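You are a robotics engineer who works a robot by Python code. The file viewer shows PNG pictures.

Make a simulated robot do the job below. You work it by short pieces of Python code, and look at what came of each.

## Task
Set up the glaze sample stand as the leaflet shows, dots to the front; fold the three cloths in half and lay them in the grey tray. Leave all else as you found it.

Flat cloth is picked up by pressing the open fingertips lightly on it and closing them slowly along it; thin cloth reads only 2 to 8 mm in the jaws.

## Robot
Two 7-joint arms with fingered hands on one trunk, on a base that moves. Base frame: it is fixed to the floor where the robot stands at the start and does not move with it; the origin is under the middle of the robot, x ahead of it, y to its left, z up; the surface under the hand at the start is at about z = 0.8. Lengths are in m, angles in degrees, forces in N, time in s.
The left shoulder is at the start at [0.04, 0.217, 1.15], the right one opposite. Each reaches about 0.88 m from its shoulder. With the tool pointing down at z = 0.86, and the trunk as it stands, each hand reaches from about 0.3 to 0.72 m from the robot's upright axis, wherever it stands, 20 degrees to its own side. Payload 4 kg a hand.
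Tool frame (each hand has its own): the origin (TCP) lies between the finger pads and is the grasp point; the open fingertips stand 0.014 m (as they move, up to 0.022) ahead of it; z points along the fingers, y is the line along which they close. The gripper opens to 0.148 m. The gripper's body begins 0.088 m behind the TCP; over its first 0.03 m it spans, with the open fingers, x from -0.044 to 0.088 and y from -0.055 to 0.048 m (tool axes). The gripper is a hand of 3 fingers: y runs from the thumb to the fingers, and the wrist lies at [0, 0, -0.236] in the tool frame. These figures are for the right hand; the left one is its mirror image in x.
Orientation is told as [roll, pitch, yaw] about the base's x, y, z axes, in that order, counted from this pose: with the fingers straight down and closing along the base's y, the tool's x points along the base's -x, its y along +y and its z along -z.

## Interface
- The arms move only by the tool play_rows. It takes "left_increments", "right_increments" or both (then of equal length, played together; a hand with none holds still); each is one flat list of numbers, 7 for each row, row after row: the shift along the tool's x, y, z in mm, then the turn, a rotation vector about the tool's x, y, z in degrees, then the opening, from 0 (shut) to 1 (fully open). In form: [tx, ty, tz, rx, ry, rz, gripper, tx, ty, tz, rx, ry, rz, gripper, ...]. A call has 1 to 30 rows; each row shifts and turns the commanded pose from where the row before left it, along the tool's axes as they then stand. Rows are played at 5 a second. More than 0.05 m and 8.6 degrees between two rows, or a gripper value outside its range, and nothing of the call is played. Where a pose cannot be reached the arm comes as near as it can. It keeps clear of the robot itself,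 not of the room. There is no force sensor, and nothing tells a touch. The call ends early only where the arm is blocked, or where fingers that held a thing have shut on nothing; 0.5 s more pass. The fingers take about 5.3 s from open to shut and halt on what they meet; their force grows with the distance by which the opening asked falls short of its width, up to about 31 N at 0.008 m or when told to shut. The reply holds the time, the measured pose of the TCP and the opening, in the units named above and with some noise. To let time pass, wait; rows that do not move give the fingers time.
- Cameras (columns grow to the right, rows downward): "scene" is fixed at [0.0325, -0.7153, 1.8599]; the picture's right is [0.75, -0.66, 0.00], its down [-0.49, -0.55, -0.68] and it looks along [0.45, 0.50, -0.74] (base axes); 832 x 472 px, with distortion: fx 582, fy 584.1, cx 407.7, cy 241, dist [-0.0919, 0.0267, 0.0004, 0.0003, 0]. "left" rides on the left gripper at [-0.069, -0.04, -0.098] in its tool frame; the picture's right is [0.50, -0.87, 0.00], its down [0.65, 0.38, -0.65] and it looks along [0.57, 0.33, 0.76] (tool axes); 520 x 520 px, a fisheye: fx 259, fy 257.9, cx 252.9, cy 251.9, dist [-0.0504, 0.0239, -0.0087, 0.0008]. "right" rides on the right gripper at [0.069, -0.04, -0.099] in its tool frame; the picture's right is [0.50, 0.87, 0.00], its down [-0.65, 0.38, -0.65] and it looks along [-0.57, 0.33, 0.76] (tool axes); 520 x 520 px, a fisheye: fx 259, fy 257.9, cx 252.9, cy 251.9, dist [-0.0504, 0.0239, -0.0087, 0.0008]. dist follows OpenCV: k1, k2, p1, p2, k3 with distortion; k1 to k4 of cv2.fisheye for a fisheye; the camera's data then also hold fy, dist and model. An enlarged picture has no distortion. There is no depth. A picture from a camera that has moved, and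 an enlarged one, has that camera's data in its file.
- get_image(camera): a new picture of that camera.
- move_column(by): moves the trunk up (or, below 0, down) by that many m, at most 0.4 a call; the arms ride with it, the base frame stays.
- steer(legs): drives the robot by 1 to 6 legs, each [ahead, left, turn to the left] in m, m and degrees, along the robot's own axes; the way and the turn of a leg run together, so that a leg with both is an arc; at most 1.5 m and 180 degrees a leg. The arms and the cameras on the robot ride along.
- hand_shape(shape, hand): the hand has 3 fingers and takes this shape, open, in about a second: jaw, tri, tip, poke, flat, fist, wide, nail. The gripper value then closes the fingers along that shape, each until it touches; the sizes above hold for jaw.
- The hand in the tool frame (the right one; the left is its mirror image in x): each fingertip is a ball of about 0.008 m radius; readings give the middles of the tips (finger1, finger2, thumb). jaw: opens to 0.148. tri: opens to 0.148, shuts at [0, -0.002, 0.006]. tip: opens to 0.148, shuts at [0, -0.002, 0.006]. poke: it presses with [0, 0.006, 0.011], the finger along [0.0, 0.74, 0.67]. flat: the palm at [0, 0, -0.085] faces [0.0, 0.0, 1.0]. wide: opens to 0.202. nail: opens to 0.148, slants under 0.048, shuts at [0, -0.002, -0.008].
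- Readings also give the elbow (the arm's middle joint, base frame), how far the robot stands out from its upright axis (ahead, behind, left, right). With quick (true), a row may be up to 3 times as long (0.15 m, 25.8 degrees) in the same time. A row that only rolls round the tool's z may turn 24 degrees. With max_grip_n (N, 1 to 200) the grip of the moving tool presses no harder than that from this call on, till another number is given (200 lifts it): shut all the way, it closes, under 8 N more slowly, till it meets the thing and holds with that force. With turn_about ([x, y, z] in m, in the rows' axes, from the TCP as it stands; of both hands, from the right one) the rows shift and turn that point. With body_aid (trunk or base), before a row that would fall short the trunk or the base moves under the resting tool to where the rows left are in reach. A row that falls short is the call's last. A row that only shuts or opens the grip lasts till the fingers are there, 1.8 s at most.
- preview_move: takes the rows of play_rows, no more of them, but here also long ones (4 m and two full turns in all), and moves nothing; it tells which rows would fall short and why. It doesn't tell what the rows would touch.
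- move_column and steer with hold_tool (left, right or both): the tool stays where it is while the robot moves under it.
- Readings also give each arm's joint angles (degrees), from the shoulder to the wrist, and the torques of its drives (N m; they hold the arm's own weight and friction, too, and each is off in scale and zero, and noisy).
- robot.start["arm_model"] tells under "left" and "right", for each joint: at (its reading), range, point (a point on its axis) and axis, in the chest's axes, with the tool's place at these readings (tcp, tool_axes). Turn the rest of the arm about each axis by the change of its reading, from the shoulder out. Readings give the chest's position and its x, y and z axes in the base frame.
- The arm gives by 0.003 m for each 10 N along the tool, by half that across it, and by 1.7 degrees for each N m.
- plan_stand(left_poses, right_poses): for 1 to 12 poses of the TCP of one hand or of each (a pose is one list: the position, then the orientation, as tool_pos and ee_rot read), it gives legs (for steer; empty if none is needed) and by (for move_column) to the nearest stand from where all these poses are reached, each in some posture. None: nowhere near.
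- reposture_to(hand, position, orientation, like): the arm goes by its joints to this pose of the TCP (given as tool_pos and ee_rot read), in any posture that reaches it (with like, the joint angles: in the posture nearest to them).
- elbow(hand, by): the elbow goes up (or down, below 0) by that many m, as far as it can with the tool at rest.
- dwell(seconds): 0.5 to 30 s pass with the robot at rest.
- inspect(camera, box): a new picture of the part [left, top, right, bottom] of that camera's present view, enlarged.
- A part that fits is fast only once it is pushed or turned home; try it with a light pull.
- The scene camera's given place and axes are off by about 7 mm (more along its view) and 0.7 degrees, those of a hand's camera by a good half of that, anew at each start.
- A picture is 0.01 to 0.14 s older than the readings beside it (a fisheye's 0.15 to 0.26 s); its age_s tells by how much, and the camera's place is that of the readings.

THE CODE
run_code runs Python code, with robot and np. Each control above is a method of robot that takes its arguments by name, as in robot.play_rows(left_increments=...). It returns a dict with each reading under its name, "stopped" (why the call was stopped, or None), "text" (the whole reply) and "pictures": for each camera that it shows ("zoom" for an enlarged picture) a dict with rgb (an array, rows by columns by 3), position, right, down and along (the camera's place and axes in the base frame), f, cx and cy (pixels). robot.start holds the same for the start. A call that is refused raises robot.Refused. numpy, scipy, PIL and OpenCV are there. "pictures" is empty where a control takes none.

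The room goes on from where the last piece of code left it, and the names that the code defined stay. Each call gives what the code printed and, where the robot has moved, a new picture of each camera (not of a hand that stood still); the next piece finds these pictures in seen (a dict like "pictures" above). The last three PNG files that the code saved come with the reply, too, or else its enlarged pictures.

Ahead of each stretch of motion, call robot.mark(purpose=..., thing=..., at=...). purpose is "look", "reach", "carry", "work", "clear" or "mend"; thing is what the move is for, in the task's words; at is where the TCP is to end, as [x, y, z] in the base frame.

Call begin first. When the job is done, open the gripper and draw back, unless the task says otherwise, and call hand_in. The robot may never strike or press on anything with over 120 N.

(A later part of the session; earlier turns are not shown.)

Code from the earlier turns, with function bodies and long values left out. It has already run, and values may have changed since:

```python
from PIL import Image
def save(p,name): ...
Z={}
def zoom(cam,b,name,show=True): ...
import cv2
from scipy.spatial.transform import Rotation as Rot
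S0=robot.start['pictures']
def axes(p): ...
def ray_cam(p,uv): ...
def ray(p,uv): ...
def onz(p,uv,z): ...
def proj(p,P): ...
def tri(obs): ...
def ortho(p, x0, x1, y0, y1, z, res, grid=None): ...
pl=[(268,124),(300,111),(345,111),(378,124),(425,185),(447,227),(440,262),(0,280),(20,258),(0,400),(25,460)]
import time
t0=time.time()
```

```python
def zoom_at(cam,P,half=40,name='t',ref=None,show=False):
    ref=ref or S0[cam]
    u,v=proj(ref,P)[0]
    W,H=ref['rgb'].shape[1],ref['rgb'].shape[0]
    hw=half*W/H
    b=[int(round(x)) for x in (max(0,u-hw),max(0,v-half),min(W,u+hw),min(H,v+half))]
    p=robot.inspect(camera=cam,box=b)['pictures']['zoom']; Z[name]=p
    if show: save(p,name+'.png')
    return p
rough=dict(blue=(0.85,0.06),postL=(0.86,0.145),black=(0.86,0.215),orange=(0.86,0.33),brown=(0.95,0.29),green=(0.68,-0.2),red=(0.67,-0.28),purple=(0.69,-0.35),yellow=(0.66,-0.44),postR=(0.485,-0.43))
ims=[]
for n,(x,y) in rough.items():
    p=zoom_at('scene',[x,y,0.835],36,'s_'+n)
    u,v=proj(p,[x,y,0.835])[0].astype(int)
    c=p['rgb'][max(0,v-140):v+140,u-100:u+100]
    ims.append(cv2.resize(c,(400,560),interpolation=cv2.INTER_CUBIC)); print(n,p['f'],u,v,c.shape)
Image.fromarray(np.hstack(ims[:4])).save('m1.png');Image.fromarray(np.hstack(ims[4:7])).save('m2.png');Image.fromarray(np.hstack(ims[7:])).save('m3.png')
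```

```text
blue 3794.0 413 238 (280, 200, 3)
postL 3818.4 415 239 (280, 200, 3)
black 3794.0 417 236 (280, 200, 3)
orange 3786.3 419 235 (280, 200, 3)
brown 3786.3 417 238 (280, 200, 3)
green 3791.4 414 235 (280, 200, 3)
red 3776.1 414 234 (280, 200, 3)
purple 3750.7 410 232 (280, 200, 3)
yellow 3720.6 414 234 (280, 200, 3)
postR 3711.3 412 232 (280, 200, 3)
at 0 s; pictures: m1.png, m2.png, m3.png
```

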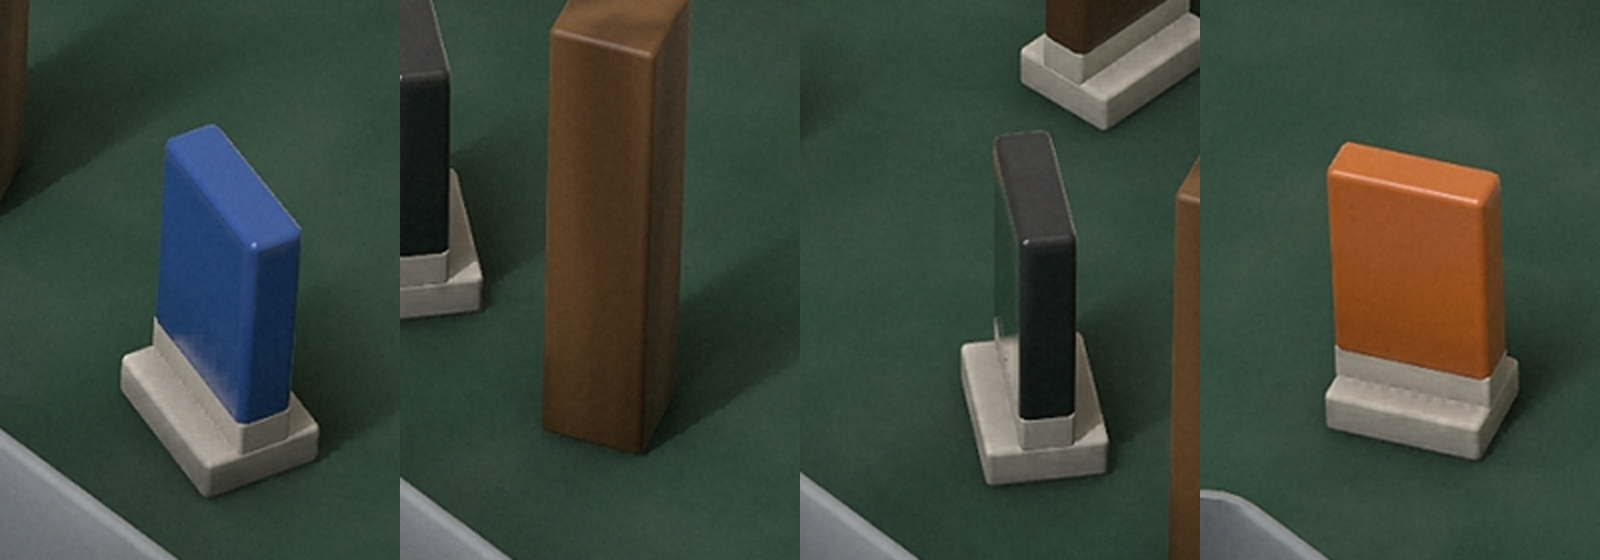

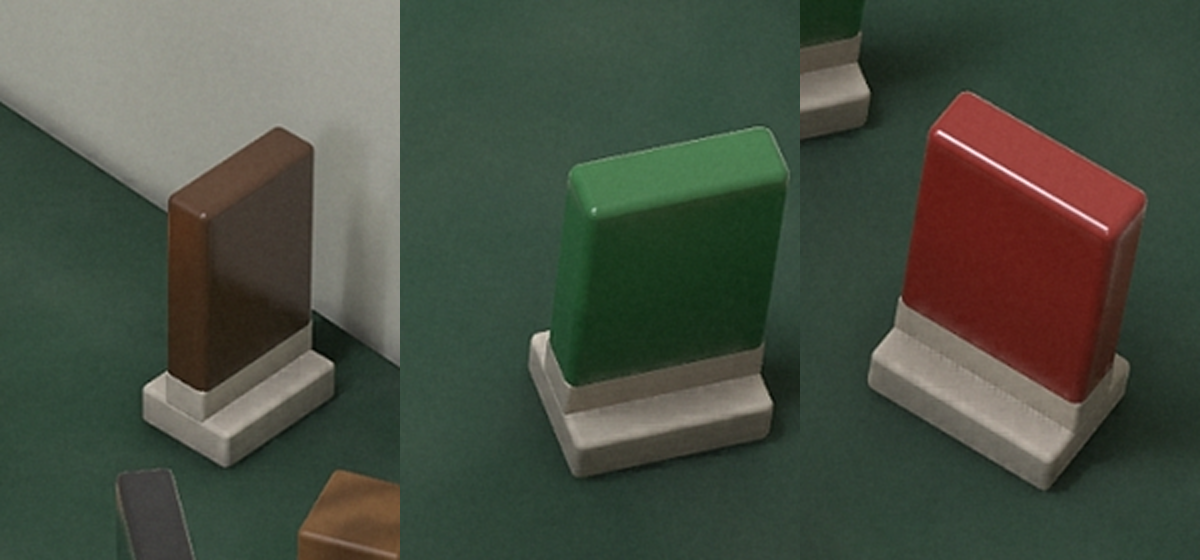

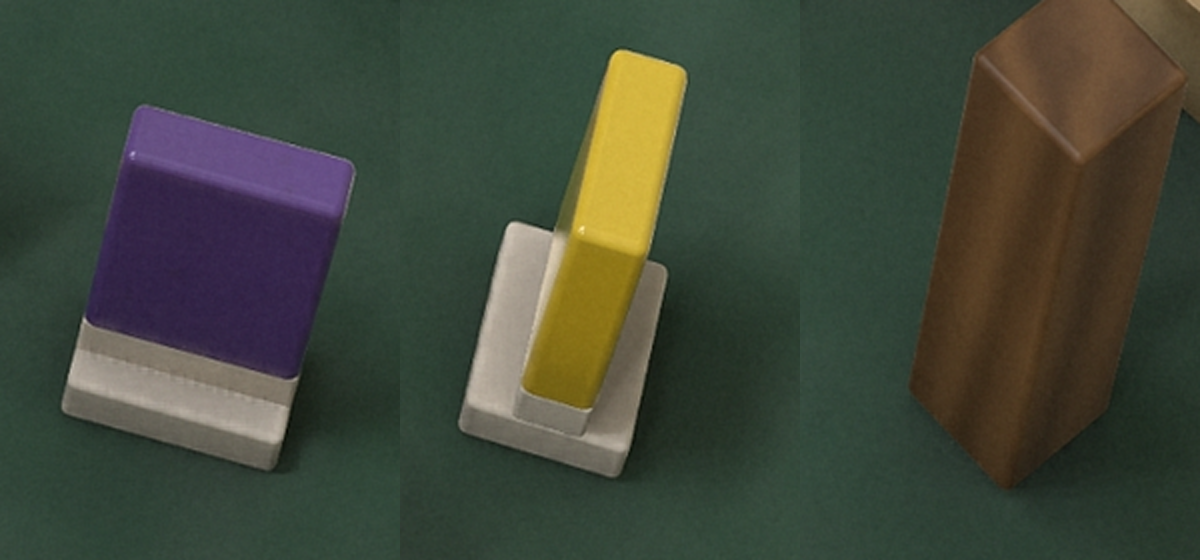

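```python
src=r'''
from scipy.optimize import least_squares
from scipy.ndimage import map_coordinates, gaussian_filter1d
PR={}   # parameters
def rotv(v): return Rot.from_rotvec(v).as_matrix()
def Rz(a): 
    c,s=np.cos(a),np.sin(a); return np.array([[c,-s,0],[s,c,0],[0,0,1.]])
def orthn(M):
    U,_,Vt=np.linalg.svd(M); return U@Vt
R0=np.diag([-1.,1,-1])
def rpy2R(e): return Rot.from_euler('xyz',e,degrees=True).as_matrix()@R0
def R2rpy(R): return Rot.from_matrix(R@R0.T).as_euler('xyz',degrees=True)
for c in ('scene','left','right'):
    for k in ('tx','ty','tz','rx','ry','rz'): PR[c+'.'+k]=0.
K6=('tx','ty','tz','rx','ry','rz')
def campose(p,P=None):
    P=PR if P is None else P
    c=p['cam']
    if 'R' not in p: p['R']=orthn(axes(p))
    R=p['R']; o=np.array(p['position'],float)
    o=o+R@np.array([P[c+'.tx'],P[c+'.ty'],P[c+'.tz']]); R=R@rotv([P[c+'.rx'],P[c+'.ry'],P[c+'.rz']])
    g=p.get('grp')
    if g and g+'.tx' in P:
        o=o+np.array([P[g+'.tx'],P[g+'.ty'],P[g+'.tz']]); R=rotv([P[g+'.rx'],P[g+'.ry'],P[g+'.rz']])@R
    s=p.get('stand')
    if s and s+'.x' in P:
        Q=Rz(P[s+'.a']); c0=np.array([0.35,0.13,0]); o=Q@(o-c0)+c0+np.array([P[s+'.x'],P[s+'.y'],P[s+'.z']]); R=Q@R
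    return o,R
def C(p,P=None):
    o,R=campose(p,P); q=dict(p); q['position']=o; q['right'],q['down'],q['along']=R.T; return q
def boxedges(lo,hi,r,tag=''):
    lo=np.array(lo,float)+r; hi=np.array(hi,float)-r; E=[]
    for a in range(3):
        b,c=[(1,2),(0,2),(0,1)][a]
        for sb in (-1,1):
            for sc in (-1,1):
                p0=np.zeros(3);p0[b]=hi[b] if sb>0 else lo[b];p0[c]=hi[c] if sc>0 else lo[c]
                p1=p0.copy();p0[a]=lo[a];p1[a]=hi[a]
                n1=np.zeros(3);n1[b]=sb;n2=np.zeros(3);n2[c]=sc
                E.append((p0,p1,r,n1,n2,0))
    return E
def rim(cx,cy,z,a,b,up=1):
    q=[(cx-a/2,cy-b/2),(cx+a/2,cy-b/2),(cx+a/2,cy+b/2),(cx-a/2,cy+b/2)];n=np.array([0,0,up*1.])
    return [(np.array([*q[i],z]),np.array([*q[(i+1)%4],z]),0.,n,n,1) for i in range(4)]
def model(kind,P):
    if kind=='tile':
        B=[([-P['T.fx']/2,-P['T.fy']/2,0],[P['T.fx']/2,P['T.fy']/2,P['T.fh']],P['T.rf']),([-P['T.t']/2,-P['T.w']/2,0.0165],[P['T.t']/2,P['T.w']/2,P['T.H']],P['T.rb'])]
        E=boxedges(*B[0])+[e for e in boxedges(*B[1]) if e[4][2]>=0]
        B.append(([-P['T.t']/2,-P['T.w']/2,0.004],[P['T.t']/2,P['T.w']/2,0.02],0))
    elif kind=='post':
        s=P['P.s']/2;B=[([-s,-s,0],[s,s,P['P.h']],P['P.r'])];E=boxedges(*B[0])
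    elif kind=='base':
        B=[([-P['B.W']/2,-P['B.L']/2,0],[P['B.W']/2,P['B.L']/2,P['B.H']],0.)];E=boxedges(*B[0])
        for i in range(5): E+=rim(P['B.px'],(2-i)*P['B.p'],P['B.H'],P['B.a'],P['B.b'])
        for s in (1,-1): E+=rim(P['B.hx'],s*P['B.hy'],P['B.H'],P['B.s'],P['B.s'])
    elif kind=='shelf':
        B=[([-P['S.W']/2,-P['S.L']/2,0],[P['S.W']/2,P['S.L']/2,P['S.H']],P['S.r'])];E=boxedges(*B[0])
        for i in range(4): E+=rim(P['S.px'],(1.5-i)*P['S.p'],P['S.H'],P['S.a'],P['S.b'])
    return E,B
OBJ={}  # name -> kind
def addobj(n,kind,x,y,yaw,z=0.):
    OBJ[n]=kind
    PR.update({n+'.x':x,n+'.y':y,n+'.z':z,n+'.a':yaw,n+'.rx':0.,n+'.ry':0.})
def objpose(n,P=None):
    P=PR if P is None else P
    return np.array([P[n+'.x'],P[n+'.y'],P['zt']+P[n+'.z']]),rotv([P[n+'.rx'],P[n+'.ry'],0])@Rz(P[n+'.a'])
def hitbox(o,X,lo,hi):
    d=X-o
    with np.errstate(divide='ignore',invalid='ignore'):
        t0=(np.array(lo)-o)/d;t1=(np.array(hi)-o)/d
    tn=np.minimum(t0,t1).max(1);tf=np.maximum(t0,t1).min(1)
    return (tn<tf)&(tn<1)&(tf>0)
def samples(p,n,step=6,occl=(),inner=False):
    q=C(p);o=q['position'];t,R=objpose(n);E,B=model(OBJ[n],PR);ol=R.T@(o-t);out=[]
    for i,(p0,p1,r,n1,n2,flat) in enumerate(E):
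        m=(p0+p1)/2;v=ol-m;v/=np.linalg.norm(v);f1,f2=v@n1,v@n2;d=(p1-p0);Ln=np.linalg.norm(d);d=d/Ln
        if flat:
            if f1<0.1: continue
            off=np.zeros(3);mode=0
        elif f1*f2<0:
            off=np.cross(d,v);off/=np.linalg.norm(off)
            if off@(n1+n2)<0: off=-off
            mode=np.sign(off@np.cross(d,-v))
            off=off*r
            if max(f1,f2)<0.04: continue
        elif f1>0.1 and f2>0.1 and (r<0.0005 or inner):
            off=r*(n1+n2)/2**.5;mode=2
        else: continue
        uv=proj(q,t+np.array([p0,p1])@R.T);N=int(min(60,max(2,np.linalg.norm(uv[1]-uv[0])/step)))
        e=min(0.2,0.0012/Ln);s=np.linspace(e,1-e,N);X=p0+s[:,None]*(p1-p0)+off;ok=np.ones(N,bool)
        for lo,hi,rr in B:
            sh=max(rr*0.45,0)+0.0002
            ok&=~hitbox(ol,X,np.array(lo)+sh,np.array(hi)-sh)
        Xw=t+X@R.T
        for m2 in occl:
            if m2==n: continue
            t2,R2=objpose(m2)
            for lo,hi,rr in model(OBJ[m2],PR)[1]:
                ok&=~hitbox(R2.T@(o-t2),(Xw-t2)@R2+0.002*(R2.T@(o-t2)-(Xw-t2)@R2)/np.linalg.norm(o-t2),np.array(lo)-0.0005*np.array([1,1,0]),np.array(hi)+0.0005*np.array([1,1,0]))
        ok&=((Xw-o)@q['along']>0.01)
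        if not ok.any(): continue
        Xw=Xw[ok];u=proj(q,Xw);u2=proj(q,Xw+1e-4*(R@d));tg=u2-u;tg/=np.linalg.norm(tg,axis=1,keepdims=True)
        for a,b in zip(u,tg): out.append((i,mode,a,np.array([-b[1],b[0]])))
    return out
def measure(p,n,rng=8,step=6,occl=(),mask=None,thr=3.,inner=False,skip=None):
    S=samples(p,n,step,occl,inner)
    if 'g' not in p:
        p['g']=cv2.GaussianBlur(p['rgb'].astype(np.float32),(0,0),0.8)
    im=p['g'];H,W=im.shape[:2];k=np.arange(-rng-2,rng+2.01,0.5);M=[]
    mask=p.get('mask') if mask is None else mask
    for i,mode,u,nr in S:
        if skip and skip(i,u): continue
        if not(rng+3<u[0]<W-rng-3 and rng+3<u[1]<H-rng-3): continue
        if mask is not None and mask[int(u[1]),int(u[0])]: continue
        tg=np.array([nr[1],-nr[0]]);pts=u+k[None,:,None]*nr+np.array([-2,-1,0,1,2.])[:,None,None]*tg
        pf=cv2.remap(im,pts[...,0].astype(np.float32),pts[...,1].astype(np.float32),cv2.INTER_LINEAR).mean(0)
        g=np.linalg.norm(pf[2:]-pf[:-2],axis=1);kk=k[1:-1]
        gw=g*np.exp(-0.5*(kk/(rng*0.9))**2);gw[np.abs(kk)>rng]=0
        loc=np.r_[False,(g[1:-1]>=g[:-2])&(g[1:-1]>=g[2:]),False];gw[~loc]=0
        j=gw.argmax()
        if gw[j]<=0 or g[j]<thr: continue
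        den=g[j-1]-2*g[j]+g[j+1];dj=0.5*(g[j-1]-g[j+1])/den if den<0 else 0
        M.append((i,mode,*(u+(kk[j]+0.5*dj)*nr)))
    if not M: return None
    M=np.array(M)
    return dict(p=p,n=n,i=M[:,0].astype(int),mode=M[:,1],uv=M[:,2:],v=ray_cam(p,M[:,2:]))
def resid(m,P,cache):
    p=m['p'];n=m['n'];kind=OBJ[n]
    if kind not in cache:
        E=model(kind,P)[0];cache[kind]=(np.array([e[0] for e in E]),np.array([e[1] for e in E]),np.array([e[2] for e in E]),np.array([e[3]+e[4] for e in E]))
    A,Bb,rr,nn=cache[kind];i=m['i'];o,Rc=campose(p,P);t,R=objpose(n,P)
    ol=R.T@(o-t);v=m['v']@(R.T@Rc).T;d=Bb[i]-A[i];d/=np.linalg.norm(d,axis=1,keepdims=True)
    c=np.cross(d,v);cn=np.linalg.norm(c,axis=1);c/=cn[:,None]
    inn=m['mode']==2
    a=A[i]+inn[:,None]*rr[i][:,None]*nn[i]/2**.5
    dist=((ol-a)*c).sum(1)-np.where(inn,0,m['mode'])*rr[i]
    w=a-ol;dv=(d*v).sum(1);rg=((w*v).sum(1)-(w*d).sum(1)*dv)/(1-dv**2)
    return dist/np.abs(rg)*p['f']/np.maximum(m['v'][:,2],0.5 if 'dist' not in p else 1.)
PRI={}
def fit(MS,free,extra=None,verbose=True,fs=1.0,nfev=30):
    MS=[m for m in MS if m is not None];free=list(dict.fromkeys(free));x0=np.array([PR[k] for k in free])
    def deps(m):
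        pre={m['n'],m['p']['cam'],m['p'].get('grp'),m['p'].get('stand'),{'tile':'T','post':'P','base':'B','shelf':'S'}[OBJ[m['n']]],'zt'}
        return [j for j,k in enumerate(free) if k.split('.')[0] in pre]
    D=[deps(m) for m in MS];pk=[(j,)+PRI[k] for j,k in enumerate(free) if k in PRI]
    def ex(P,x):
        r=[(x[j]-mu)/sg for j,mu,sg in pk]
        return np.r_[r,extra(P)] if extra else np.array(r)
    x=x0.copy();lam=1e-6
    for it in range(nfev):
        P=dict(PR);P.update(zip(free,x));ca={};Hs=np.zeros((len(x),len(x)));g=np.zeros(len(x))
        Pd=[];cd=[]
        for j,k in enumerate(free):
            Q=dict(P);Q[k]+=1e-6;Pd.append(Q);cd.append({} if k.split('.')[0] in 'TPBS' else ca)
        for m,dd in zip(MS,D):
            r=resid(m,P,ca);m['r']=r
            if not dd: continue
            J=np.stack([(resid(m,Pd[j],cd[j])-r)/1e-6 for j in dd],1)
            w=m.get('w',1.)/(1+(r/(fs*m['p'].get('sig',1.)))**2)/m['p'].get('sig',1.)**2*np.where(m['mode']==2,0.5,1)*min(1,150/len(r))*0.25
            Hs[np.ix_(dd,dd)]+=J.T@(J*w[:,None]);g[dd]+=J.T@(w*r)
        r=ex(P,x)
        if len(r):
            J=np.stack([(ex(Pd[j],x+1e-6*np.eye(len(x))[j])-r)/1e-6 for j in range(len(x))],1);Hs+=J.T@J;g+=J.T@r
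        dx=-np.linalg.solve(Hs+np.diag(np.diag(Hs))*1e-9+np.eye(len(x))*1e-2,g);x+=dx
        if np.abs(dx).max()<5e-6: break
    PR.update(zip(free,x));sd=np.sqrt(np.diag(np.linalg.inv(Hs+np.eye(len(x))*1e-2)))
    ca={}
    for m in MS: m['r']=resid(m,PR,ca)
    if verbose:
        print(' '.join(f"{m['n']}@{m['p'].get('name','')}:{len(m['r'])}/{np.median(np.abs(m['r'])):.2f}" for m in MS))
    return dict(zip(free,sd))
def show(sd,keys=None):
    o=[]
    for k in (keys or sd):
        ang=k.split('.')[-1] in('rx','ry','rz') or (k.endswith('.a') and k[:2] not in('B.','S.'))
        f=180/np.pi if ang else 1000
        o.append(f'{k}={PR[k]*f:.2f}({sd.get(k,0)*f:.2f})')
    print(' '.join(o))
def draw(p,names,MS=(),sc=2,crop=None,occl=()):
    im=cv2.resize(p['rgb'],None,fx=sc,fy=sc,interpolation=cv2.INTER_CUBIC);U=[]
    f=lambda u:(int(round((u[0]+.5)*sc-.5)),int(round((u[1]+.5)*sc-.5)))
    for n in names:
        for i,mode,u,nr in samples(p,n,3,occl):
            if np.abs(u).max()<5000: cv2.circle(im,f(u),1,(255,0,255),-1);U.append(u)
    for m in MS:
        if m is not None and m['p'] is p:
            for u in m['uv']: cv2.circle(im,f(u),1,(0,255,255),-1)
    if crop and U:
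        U=np.array(U);a=np.maximum(0,(U.min(0)-crop)*sc).astype(int);b=((U.max(0)+crop)*sc).astype(int);im=im[a[1]:b[1],a[0]:b[0]]
    return im
def mosaic(ims,name,h=None):
    H=max(i.shape[0] for i in ims)
    Image.fromarray(np.hstack([np.pad(i,((0,H-i.shape[0]),(0,4),(0,0))) for i in ims])).save(name)
def fitpts(n,obs,free):
    def f(x):
        P=dict(PR);P.update(zip(free,x));t,R=objpose(n,P)
        return np.concatenate([proj(C(p,P),t+R@np.array(X(P) if callable(X) else X))[0]-uv for p,X,uv in obs])
    s=least_squares(f,[PR[k] for k in free],x_scale=0.01);PR.update(zip(free,s.x));return s.fun
'''
open('lib1.py','w').write(src);exec(src)
PR.update({'zt':0.8,'T.fx':0.026,'T.fy':0.036,'T.fh':0.009,'T.rf':0.0012,'T.t':0.012,'T.w':0.036,'T.H':0.065,'T.rb':0.002,'P.s':0.021,'P.h':0.1,'P.r':0.001,
 'B.W':0.131,'B.L':0.304,'B.H':0.03,'B.px':-0.0305,'B.p':0.0527,'B.a':0.0275,'B.b':0.0375,'B.hx':0.0355,'B.hy':0.13,'B.s':0.023,
 'S.W':0.046,'S.L':0.304,'S.H':0.03,'S.r':0.0003,'S.px':0.,'S.p':0.0527,'S.a':0.0275,'S.b':0.0375})
for k,p in Z.items():
    p['name']=k;p['cam']='right' if k in('r1','r2','rb') else 'left' if k in('l1','lb') else 'scene'
for c in S0: S0[c]['cam']=c;S0[c]['name']='S0'+c
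# initial poses from hand-picked top corners in the mosaics
def un(n,k,u,v):
    p=Z['s_'+n];c=proj(p,[*rough[n],0.835])[0].astype(int)
    return (c[0]-100+(u-400*k)/2,c[1]-140+v/2)
picks=dict(blue=(0,(165,140),(254,250),(301,229)),black=(2,(994,135),(1022,243),(1077,238)),orange=(3,(1328,170),(1487,200),(1500,175)),brown=(0,(276,125),(168,197),(205,218)),green=(1,(768,124),(567,168),(593,215)),red=(2,(928,130),(1112,238),(1147,193)),purple=(0,(125,152),(338,220),(357,162)),yellow=(1,(612,48),(574,238),(647,255)))
for n,(k,a,b,c) in picks.items():
    X=onz(Z['s_'+n],[un(n,k,*q) for q in(a,b,c)],0.865);ctr=(X[0]+X[2])/2;d=X[1]-X[0]
    yaw=(np.arctan2(d[1],d[0]))%np.pi-np.pi/2
    addobj(n,'tile',ctr[0],ctr[1],yaw);print(n,ctr,np.degrees(yaw),np.linalg.norm(d),np.linalg.norm(X[2]-X[1]))
for n,k,a,b,c in [('postL',1,(541,431),(642,455),(678,392)),('postR',2,(908,392),(1007,492),(1109,409))]:
    X=onz(Z['s_'+n],[un(n,k,*q) for q in(a,b,c)],0.8);ctr=(X[0]+X[2])/2;d=X[1]-X[0]
    yaw=(np.arctan2(d[1],d[0])+np.pi/4)%(np.pi/2)-np.pi/4
    addobj(n,'post',ctr[0],ctr[1],yaw);print(n,ctr,np.degrees(yaw),np.linalg.norm(d),np.linalg.norm(X[2]-X[1]))
addobj('base','base',0.3373,0.1297,0.011)
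print(onz(Z['shelf'],[(474,344),(539,281),(352,211),(390,181),(445,228),(408,260)],0.83),onz(Z['shelf'],[(469,371)],0.8))
print(onz(Z['shelf'],[(381,281),(350,307),(381,341),(414,313)],0.9))
print(onz(S0['right'],[(198,247),(213,209),(31,148),(31,173)],0.83))
```

```text
blue [0.85   0.0533 0.865 ] -15.173848380662877 0.03597273989546227 0.0112358698787943
black [0.8616 0.2059 0.865 ] -32.365664664325 0.03574334227408904 0.011420374978214909
orange [0.862  0.3262 0.865 ] 31.325791625137114 0.03610436960124408 0.009171603409181862
brown [0.9561 0.2839 0.865 ] -83.97757818625298 0.03540809071082544 0.010979356133455829
green [ 0.6884 -0.2074  0.865 ] 63.83187940480759 0.03621760661338806 0.01086253034182444
red [ 0.6737 -0.2801  0.865 ] 10.067968566113597 0.03556412601400775 0.011331808576967218
purple [ 0.6942 -0.3491  0.865 ] 26.00141409043162 0.03518879286331666 0.01235176504631124
yellow [ 0.6631 -0.4361  0.865 ] -60.18866760214596 0.036328811336447574 0.011159242029224702
postL [0.8618 0.143  0.8   ] 28.70544343197335 0.022041241251674462 0.021103154179066635
postR [ 0.4871 -0.4344  0.8   ] -1.3759473166409433 0.021004248697625873 0.021329166668223053
[[ 0.5426 -0.4563  0.83  ]
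 [ 0.5936 -0.4551  0.83  ]
 [ 0.5522 -0.3643  0.83  ]
 [ 0.5802 -0.3652  0.83  ]
 [ 0.5808 -0.4031  0.83  ]
 [ 0.5528 -0.4029  0.83  ]] [[ 0.5442 -0.4569  0.8   ]]
[[ 0.4996 -0.4231  0.9   ]
 [ 0.4788 -0.4227  0.9   ]
 [ 0.4768 -0.4442  0.9   ]
 [ 0.4989 -0.4447  0.9   ]]
[[ 0.5856 -0.1693  0.83  ]
 [ 0.5177 -0.1766  0.83  ]
 [ 0.5419 -0.4731  0.83  ]
 [ 0.5849 -0.4696  0.83  ]]
at 0 s; pictures: none, as the robot has not moved
```

```python
PR['S.W']=0.051
addobj('shelf','shelf',0.568,-0.4557+0.152,0.015)
def zpic(cam,P,half,name,ref=None,**kw):
    p=zoom_at(cam,P,half,name,ref); p['cam']=cam;p['name']=name;p.update(kw); return p
for n in ['postL','postR']:
    zpic('scene',[PR[n+'.x'],PR[n+'.y'],0.85],38,'s_'+n)
for i,(x,y) in enumerate([(0.335,0.23),(0.335,0.13),(0.335,0.03)]): zpic('scene',[x,y,0.825],42,f's_base{i}')
zpic('scene',[0.568,-0.40,0.82],42,'s_shelf')
TL=['blue','black','orange','brown','green','red','purple','yellow']
ALL=TL+['postL','postR','base','shelf']
def polymask(p,polys):
    m=np.zeros(p['rgb'].shape[:2],np.uint8)
    for q in polys: cv2.fillPoly(m,[np.array(q,np.int32)],1)
    return m.astype(bool)
def rawmask(p,raw,polys):
    out=[]
    for q in polys:
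        out.append(proj(p,raw['position']+ray(raw,q)))
    return polymask(p,out)
armpolys=[[(308,305),(310,270),(335,235),(345,290),(328,305)],[(395,290),(450,300),(466,330),(473,350),(470,375),(450,398),(380,395)]]
for k in ['s_base0','s_base1','s_base2','s_shelf']: Z[k]['mask']=rawmask(Z[k],S0['scene'],armpolys)
def meas_scene(rng):
    MS=[measure(Z['s_'+n],n,rng,4,ALL) for n in TL+['postL','postR','shelf']]
    MS+=[measure(Z[f's_base{i}'],'base',rng,6,ALL) for i in range(3)]
    return MS
pose3=lambda ns:[n+'.'+k for n in ns for k in 'xya']
dimsT=['T.fx','T.fy','T.fh','T.t','T.w','T.H'];dimsP=['P.s','P.h'];dimsB=['B.W','B.L','B.H','B.px','B.p','B.a','B.b','B.hx','B.hy','B.s'];dimsS=['S.W','S.H','S.px','S.p','S.a','S.b']
for rng in (10,6,4):
    MS=meas_scene(rng); sd=fit(MS,pose3(ALL)+dimsT+dimsP+dimsB+dimsS,fs=rng/4)
show(sd)
mosaic([draw(Z['s_'+n],[n],MS,2,15,ALL) for n in TL[:6]],'m1.png')
mosaic([draw(Z['s_'+n],[n],MS,2,15,ALL) for n in TL[6:]+['postL','postR']],'m2.png')
mosaic([draw(Z['s_base2'],['base'],MS,1,15),draw(Z['s_shelf'],['shelf'],MS,1,15,ALL)],'m3.png')
```

```text
blue@s_blue:99/0.18 black@s_black:102/0.34 orange@s_orange:94/0.15 brown@s_brown:91/0.08 green@s_green:111/0.06 red@s_red:114/0.09 purple@s_purple:81/0.14 yellow@s_yellow:137/0.38 postL@s_postL:120/0.20 postR@s_postR:132/0.27 shelf@s_shelf:301/0.14 base@s_base0:340/0.27 base@s_base1:471/0.22 base@s_base2:430/0.24
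blue@s_blue:103/0.17 black@s_black:105/0.25 orange@s_orange:96/0.12 brown@s_brown:93/0.07 green@s_green:114/0.06 red@s_red:116/0.10 purple@s_purple:119/0.14 yellow@s_yellow:98/0.11 postL@s_postL:126/0.23 postR@s_postR:138/0.23 shelf@s_shelf:307/0.11 base@s_base0:346/0.22 base@s_base1:478/0.20 base@s_base2:435/0.17
blue@s_blue:103/0.17 black@s_black:104/0.19 orange@s_orange:95/0.13 brown@s_brown:93/0.06 green@s_green:113/0.06 red@s_red:117/0.11 purple@s_purple:126/0.14 yellow@s_yellow:117/0.10 postL@s_postL:128/0.22 postR@s_postR:140/0.23 shelf@s_shelf:307/0.11 base@s_base0:346/0.17 base@s_base1:483/0.15 base@s_base2:437/0.11
blue.x=850.35(0.18) blue.y=53.59(0.20) blue.a=-15.25(0.54) black.x=861.87(0.22) black.y=206.47(0.26) black.a=-32.89(0.47) orange.x=862.19(0.19) orange.y=326.95(0.23) orange.a=29.71(1.10) brown.x=956.45(0.23) brown.y=284.26(0.22) brown.a=-84.67(0.72) green.x=688.55(0.15) green.y=-206.80(0.12) green.a=63.07(0.64) red.x=673.99(0.13) red.y=-279.84(0.12) red.a=10.44(0.61) purple.x=694.14(0.14) purple.y=-348.72(0.11) purple.a=29.23(0.60) yellow.x=663.98(0.15) yellow.y=-435.77(0.11) yellow.a=-61.57(0.36) postL.x=861.80(0.31) postL.y=143.54(0.31) postL.a=25.17(1.05) postR.x=486.87(0.15) postR.y=-434.24(0.11) postR.a=-3.00(0.98) base.x=337.27(0.13) base.y=130.42(0.30) base.a=0.78(0.04) shelf.x=565.66(0.36) shelf.y=-304.18(0.16) shelf.a=1.34(0.15) T.fx=26.13(0.19) T.fy=36.31(0.16) T.fh=9.91(0.33) T.t=12.10(0.17) T.w=36.28(0.12) T.H=65.44(0.20) P.s=21.75(0.11) P.h=105.46(0.40) B.W=131.56(0.21) B.L=304.60(0.43) B.H=29.39(0.40) B.px=-30.45(0.13) B.p=52.80(0.08) B.a=28.11(0.17) B.b=38.38(0.22) B.hx=35.47(0.30) B.hy=129.91(0.30) B.s=23.29(0.43) S.W=50.83(0.38) S.H=28.91(0.63) S.px=-0.30(0.23) S.p=52.79(0.18) S.a=28.62(0.26) S.b=38.59(0.30)
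at 0 s; pictures: m1.png, m2.png, m3.png
```

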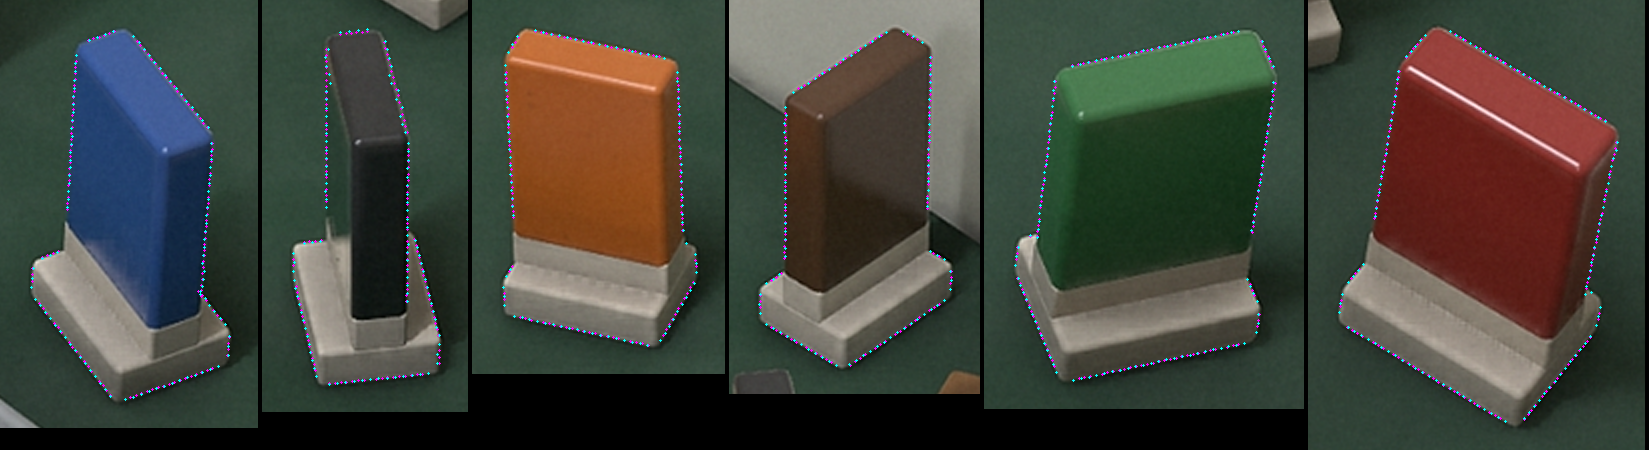

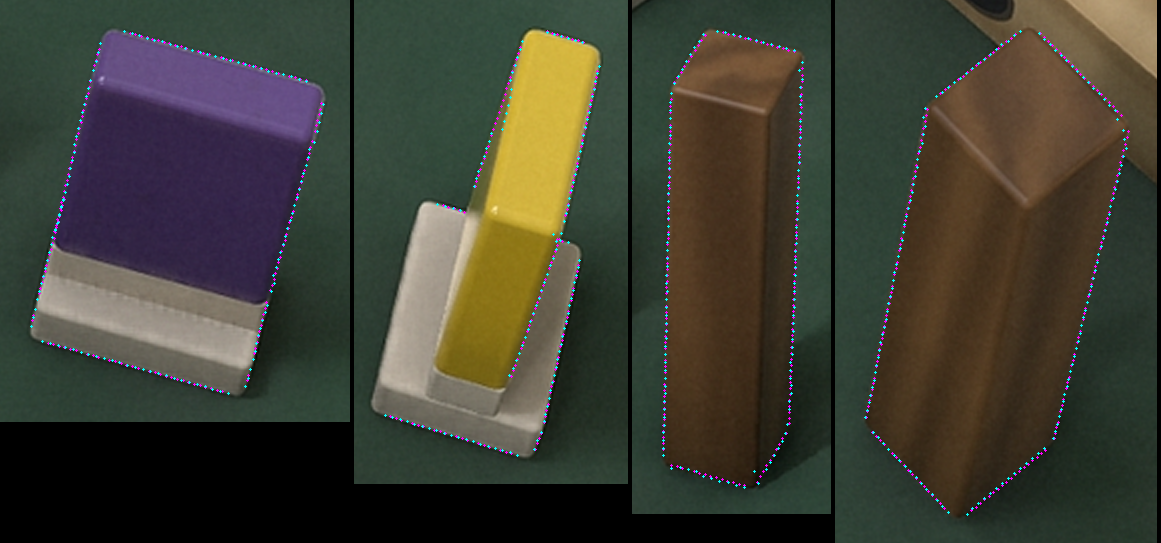

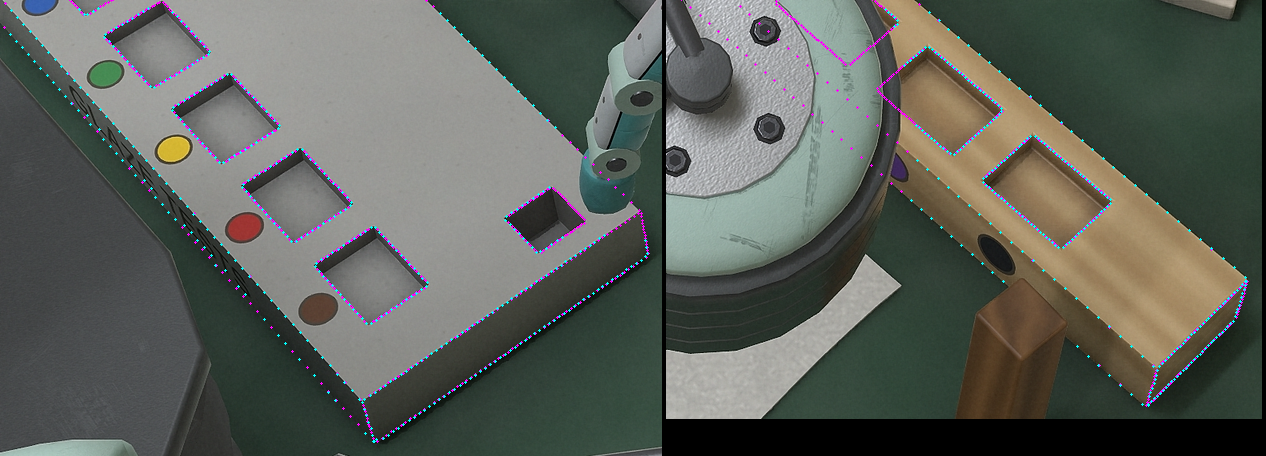

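```python
src2=r'''
ST={}
def upd(r):
    for k,v in r.items():
        if k not in('pictures','text'): ST[k]=v
    return r
def toolpose(h,r=None):
    r=r or ST
    return np.array(r[h+'_tool_pos'],float),rpy2R(r[h+'_ee_rot'])
def capsules(h,r=None):
    r=r or ST;t,R=toolpose(h,r);out=[]
    for k,tip in enumerate(np.array(r[h+'_fingertips'])):
        d=np.array([np.sign(tip[0])*0.866,0.5,0]) if k<2 else np.array([0,-1.,0])
        mid=tip+[0,0,-0.026];kn=d*0.036+[0,0,-0.082]
        m2=(mid+kn)/2+d*0.004
        for a,b,rr in [(tip,mid,0.0105),(mid,m2,0.0135),(m2,kn,0.0135)]: out.append((t+R@a,t+R@b,rr))
    out.append((t+R@[0,0,-0.135],t+R@[0,0,-0.15],0.06))
    return out
def capmask(p,caps):
    q=C(p);H,W=p['rgb'].shape[:2];s=3
    u,v=np.meshgrid(np.arange(0,W,s),np.arange(0,H,s));V=ray(q,np.c_[u.ravel(),v.ravel()]);o=q['position'];m=np.zeros(len(V),bool)
    for a,b,rr in caps:
        for f in np.linspace(0,1,7):
            c=a+f*(b-a)-o;dd=V@c;m|=(dd>0)&(c@c-dd**2<rr*rr)
    return cv2.resize(m.reshape(u.shape).astype(np.uint8),(W,H),interpolation=cv2.INTER_NEAREST).astype(bool)
RAW={};CNT=[0];STAND=['st0']
def grab(cam):
    r=robot.get_image(camera=cam);p=r['pictures'][cam];p['cam']=cam;CNT[0]+=1;p['name']=f'{cam}{CNT[0]}';RAW[cam]=p
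    if 'left_tool_pos' in r: upd(r)
    return p
def objpts(n):
    t,R=objpose(n);o=[]
    for lo,hi,_ in model(OBJ[n],PR)[1]:
        o+=[[x,y,z] for x in(lo[0],hi[0]) for y in(lo[1],hi[1]) for z in(lo[2],hi[2])]
    return t+np.array(o)@R.T
def zpts(cam,P,name=None,mg=8,minhalf=40,hands=('left','right'),sig=None):
    ref=RAW[cam];u=proj(C(ref),P);H,W=ref['rgb'].shape[:2];a=u.min(0)-mg;b=u.max(0)+mg;c=(a+b)/2
    hh=max((b-a)[1]/2,(b-a)[0]/2*H/W,minhalf);hw=hh*W/H
    box=[int(round(x)) for x in(max(0,c[0]-hw),max(0,c[1]-hh),min(W,c[0]+hw),min(H,c[1]+hh))]
    p=robot.inspect(camera=cam,box=box)['pictures']['zoom'];p['cam']=cam;CNT[0]+=1;p['name']=name or f'z{CNT[0]}';Z[p['name']]=p
    if cam!='scene': p['stand']=STAND[0]
    p['mask']=capmask(p,sum([capsules(h) for h in hands],[]))
    if sig: p['sig']=sig
    return p
def tint(im,p):
    m=cv2.resize(p['mask'].astype(np.uint8),(im.shape[1],im.shape[0]),interpolation=cv2.INTER_NEAREST)
    im=im.copy();cs,_=cv2.findContours(m,cv2.RETR_LIST,cv2.CHAIN_APPROX_NONE);cv2.drawContours(im,cs,-1,(255,0,0),1);return im
'''
open('lib2.py','w').write(src2);exec(src2);upd(robot.start)
for c in ('scene','left','right'): grab(c)
pp=[]
for i in range(6):
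    r=robot.get_image(camera='right'); pp.append(np.r_[r['pictures']['right']['position'],r['pictures']['right']['along']])
print(np.array(pp), r['text'])
for c in('left','right'):
    RAW[c]['mask']=capmask(RAW[c],capsules(c))
mosaic([tint(draw(RAW[c],ALL,sc=1.6),RAW[c]) for c in('left','right')],'m1.png')
```

```text
[[ 0.3472 -0.2175  1.1083  0.565   0.3277 -0.7573]
 [ 0.3472 -0.2175  1.1083  0.565   0.3277 -0.7573]
 [ 0.3472 -0.2175  1.1083  0.565   0.3277 -0.7573]
 [ 0.3472 -0.2175  1.1083  0.565   0.3277 -0.7573]
 [ 0.3472 -0.2175  1.1083  0.565   0.3277 -0.7573]
 [ 0.3472 -0.2175  1.1083  0.565   0.3277 -0.7573]] taken
at 0 s; pictures: m1.png
```

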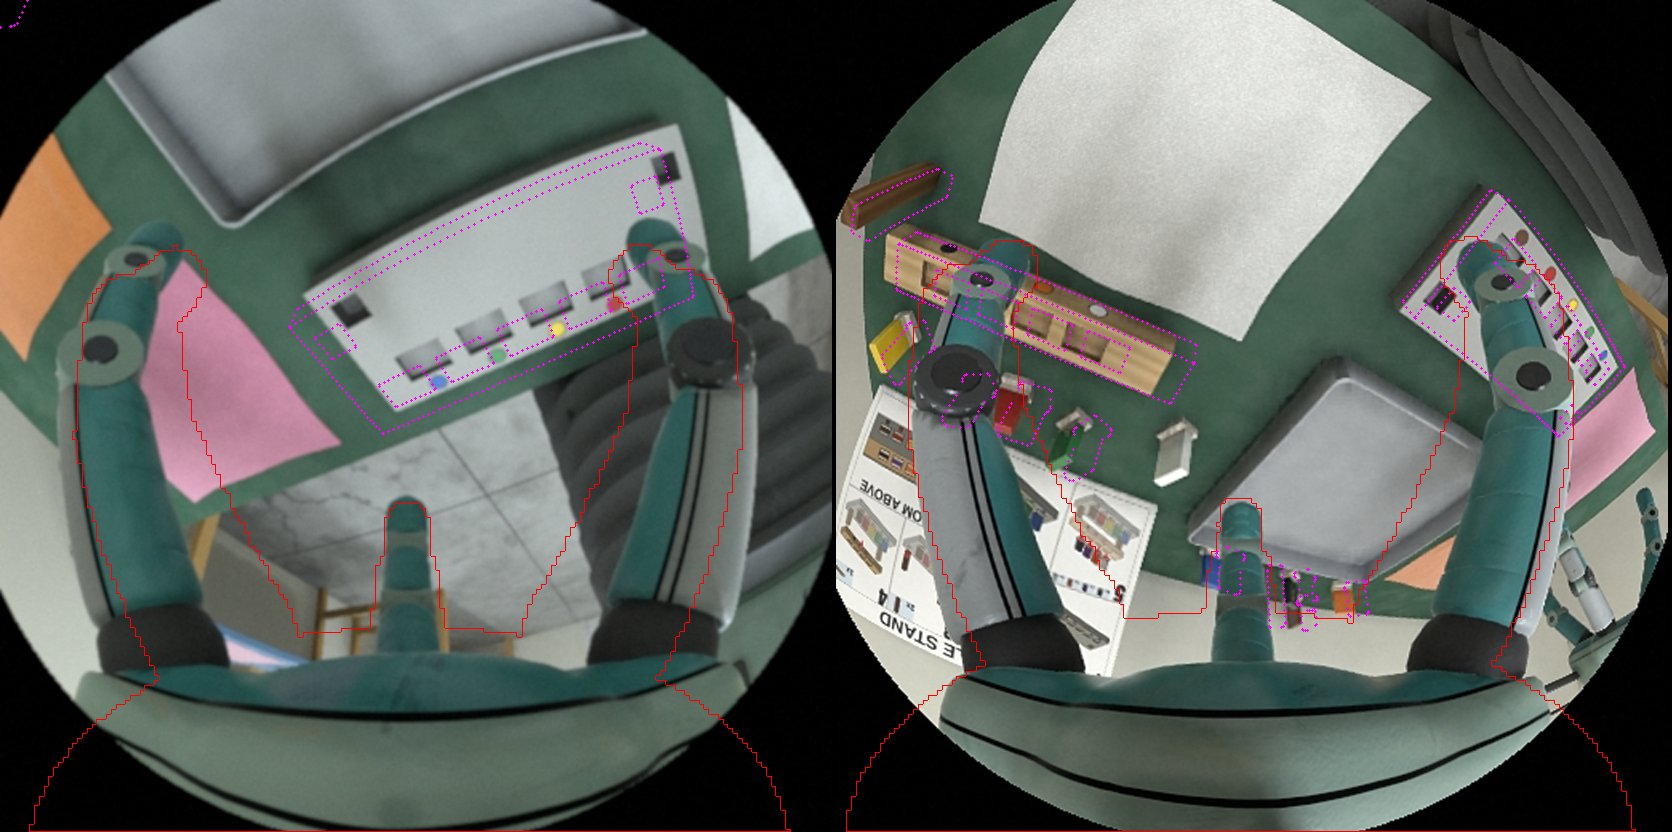

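```python
for c,st,sr in(('scene',0.006,0.5),('left',0.003,0.3),('right',0.003,0.3)):
    for k in K6: PRI[c+'.'+k]=(0,st*(1.5 if k=='tz' and c=='scene' else 1)) if k[0]=='t' else (0,np.radians(sr))
PRI['zt']=(0.8,0.01)
CAMP=[c+'.'+k for c in('scene','left','right') for k in K6]
addobj('white','tile',0.66,-0.105,0.)
def capsules(h,r=None):
    r=r or ST;t,R=toolpose(h,r);out=[]
    for k,tip in enumerate(np.array(r[h+'_fingertips'])):
        d=np.array([np.sign(tip[0])*0.866,0.5,0]) if k<2 else np.array([0,-1.,0])
        mid=tip+[0,0,-0.026]+d*0.002;kn=d*0.047+[0,0,-0.082]
        m2=(mid+kn)/2+d*0.003
        for a,b,rr in [(tip,mid,0.0105),(mid,m2,0.0125),(m2,kn,0.0125)]: out.append((t+R@a,t+R@b,rr))
    out.append((t+R@[0,0,-0.14],t+R@[0,0,-0.15],0.06))
    return out
Lr,Rr=RAW['left'],RAW['right']
W2,L2,H_=PR['B.W']/2,PR['B.L']/2,PR['B.H']
pts=[(Lr,'base',[W2,L2,H_],(189,184.5)),(Lr,'base',[-W2,L2,H_],(247.5,257)),(Lr,'base',[W2,-L2,H_],(424,78)),(Lr,'base',[0.0355,0.13,H_],(218.5,194)),(Lr,'base',[0.0355,-0.13,H_],(416,105)),
 (Rr,'base',[W2,-L2,H_],(353,194)),(Rr,'base',[-W2,-L2,H_],(413,120.5)),(Rr,'base',[0.0355,-0.13,H_],(378,186)),(Rr,'shelf',[0.0254,0.152,0.029],(198,247)),(Rr,'shelf',[-0.0254,0.152,0.029],(209,222)),(Rr,'shelf',[0.0254,-0.152,0.029],(31,173)),(Rr,'orange',[0,0,0.06],(318,382))]
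def extra_pts(P):
    o=[]
    for p,n,X,uv in pts:
        t,R=objpose(n,P);o.append((proj(C(p,P),t+R@np.array(X))[0]-uv)/1.0)
    return np.concatenate(o)
MSs=meas_scene(4)
sd=fit(MSs,pose3(ALL)+dimsT+dimsP+dimsB+dimsS+CAMP+['zt'],extra_pts)
show(sd,CAMP+['zt']+pose3(['base','shelf'])+dimsB);print(extra_pts(PR).round(1))
X=onz(C(Rr),[(213,270)],PR['zt']+0.005)[0];PR['white.x'],PR['white.y']=X[:2];print(X)
for c in('left','right'):
    RAW[c]['mask']=capmask(RAW[c],capsules(c))
mosaic([tint(draw(RAW[c],ALL+['white'],sc=1.6),RAW[c]) for c in('left','right')],'m1.png')
p=zpts('right',objpts('white'),'r_white');mosaic([draw(p,['white'],sc=1.5)],'m2.png')
```

```text
blue@s_blue:103/0.14 black@s_black:104/0.13 orange@s_orange:95/0.18 brown@s_brown:93/0.16 green@s_green:113/0.08 red@s_red:117/0.06 purple@s_purple:126/0.11 yellow@s_yellow:117/0.06 postL@s_postL:128/0.15 postR@s_postR:140/0.21 shelf@s_shelf:308/0.09 base@s_base0:346/0.09 base@s_base1:483/0.07 base@s_base2:437/0.07
scene.tx=6.76(3.45) scene.ty=1.43(2.90) scene.tz=-9.40(3.03) scene.rx=-0.37(0.10) scene.ry=0.58(0.14) scene.rz=0.70(0.16) left.tx=-2.05(2.32) left.ty=4.28(2.27) left.tz=3.38(2.31) left.rx=-0.24(0.27) left.ry=-0.26(0.27) left.rz=0.19(0.23) right.tx=-3.83(2.31) right.ty=0.61(2.20) right.tz=1.34(2.25) right.rx=-0.03(0.21) right.ry=-0.19(0.23) right.rz=-0.36(0.20) zt=798.16(2.23) base.x=346.29(2.37) base.y=112.97(2.39) base.a=-0.07(0.20) shelf.x=568.78(2.43) shelf.y=-326.13(2.51) shelf.a=0.49(0.25) B.W=131.67(0.33) B.L=304.23(0.77) B.H=29.97(0.40) B.px=-30.44(0.14) B.p=52.74(0.14) B.a=28.14(0.18) B.b=38.34(0.23) B.hx=35.50(0.30) B.hy=129.81(0.39) B.s=23.23(0.40)
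[-0.3 -0.3 -0.5 -0.3 -0.7 -0.1  0.3  0.4  0.5  1.  -1.   0.4  0.2 -0.8 -0.3  0.4 -1.2 -0.   1.9 -0.7 -0.3  0.9  0.   0.1]
[ 0.6469 -0.1269  0.8032]
at 0 s; pictures: m1.png, m2.png
```

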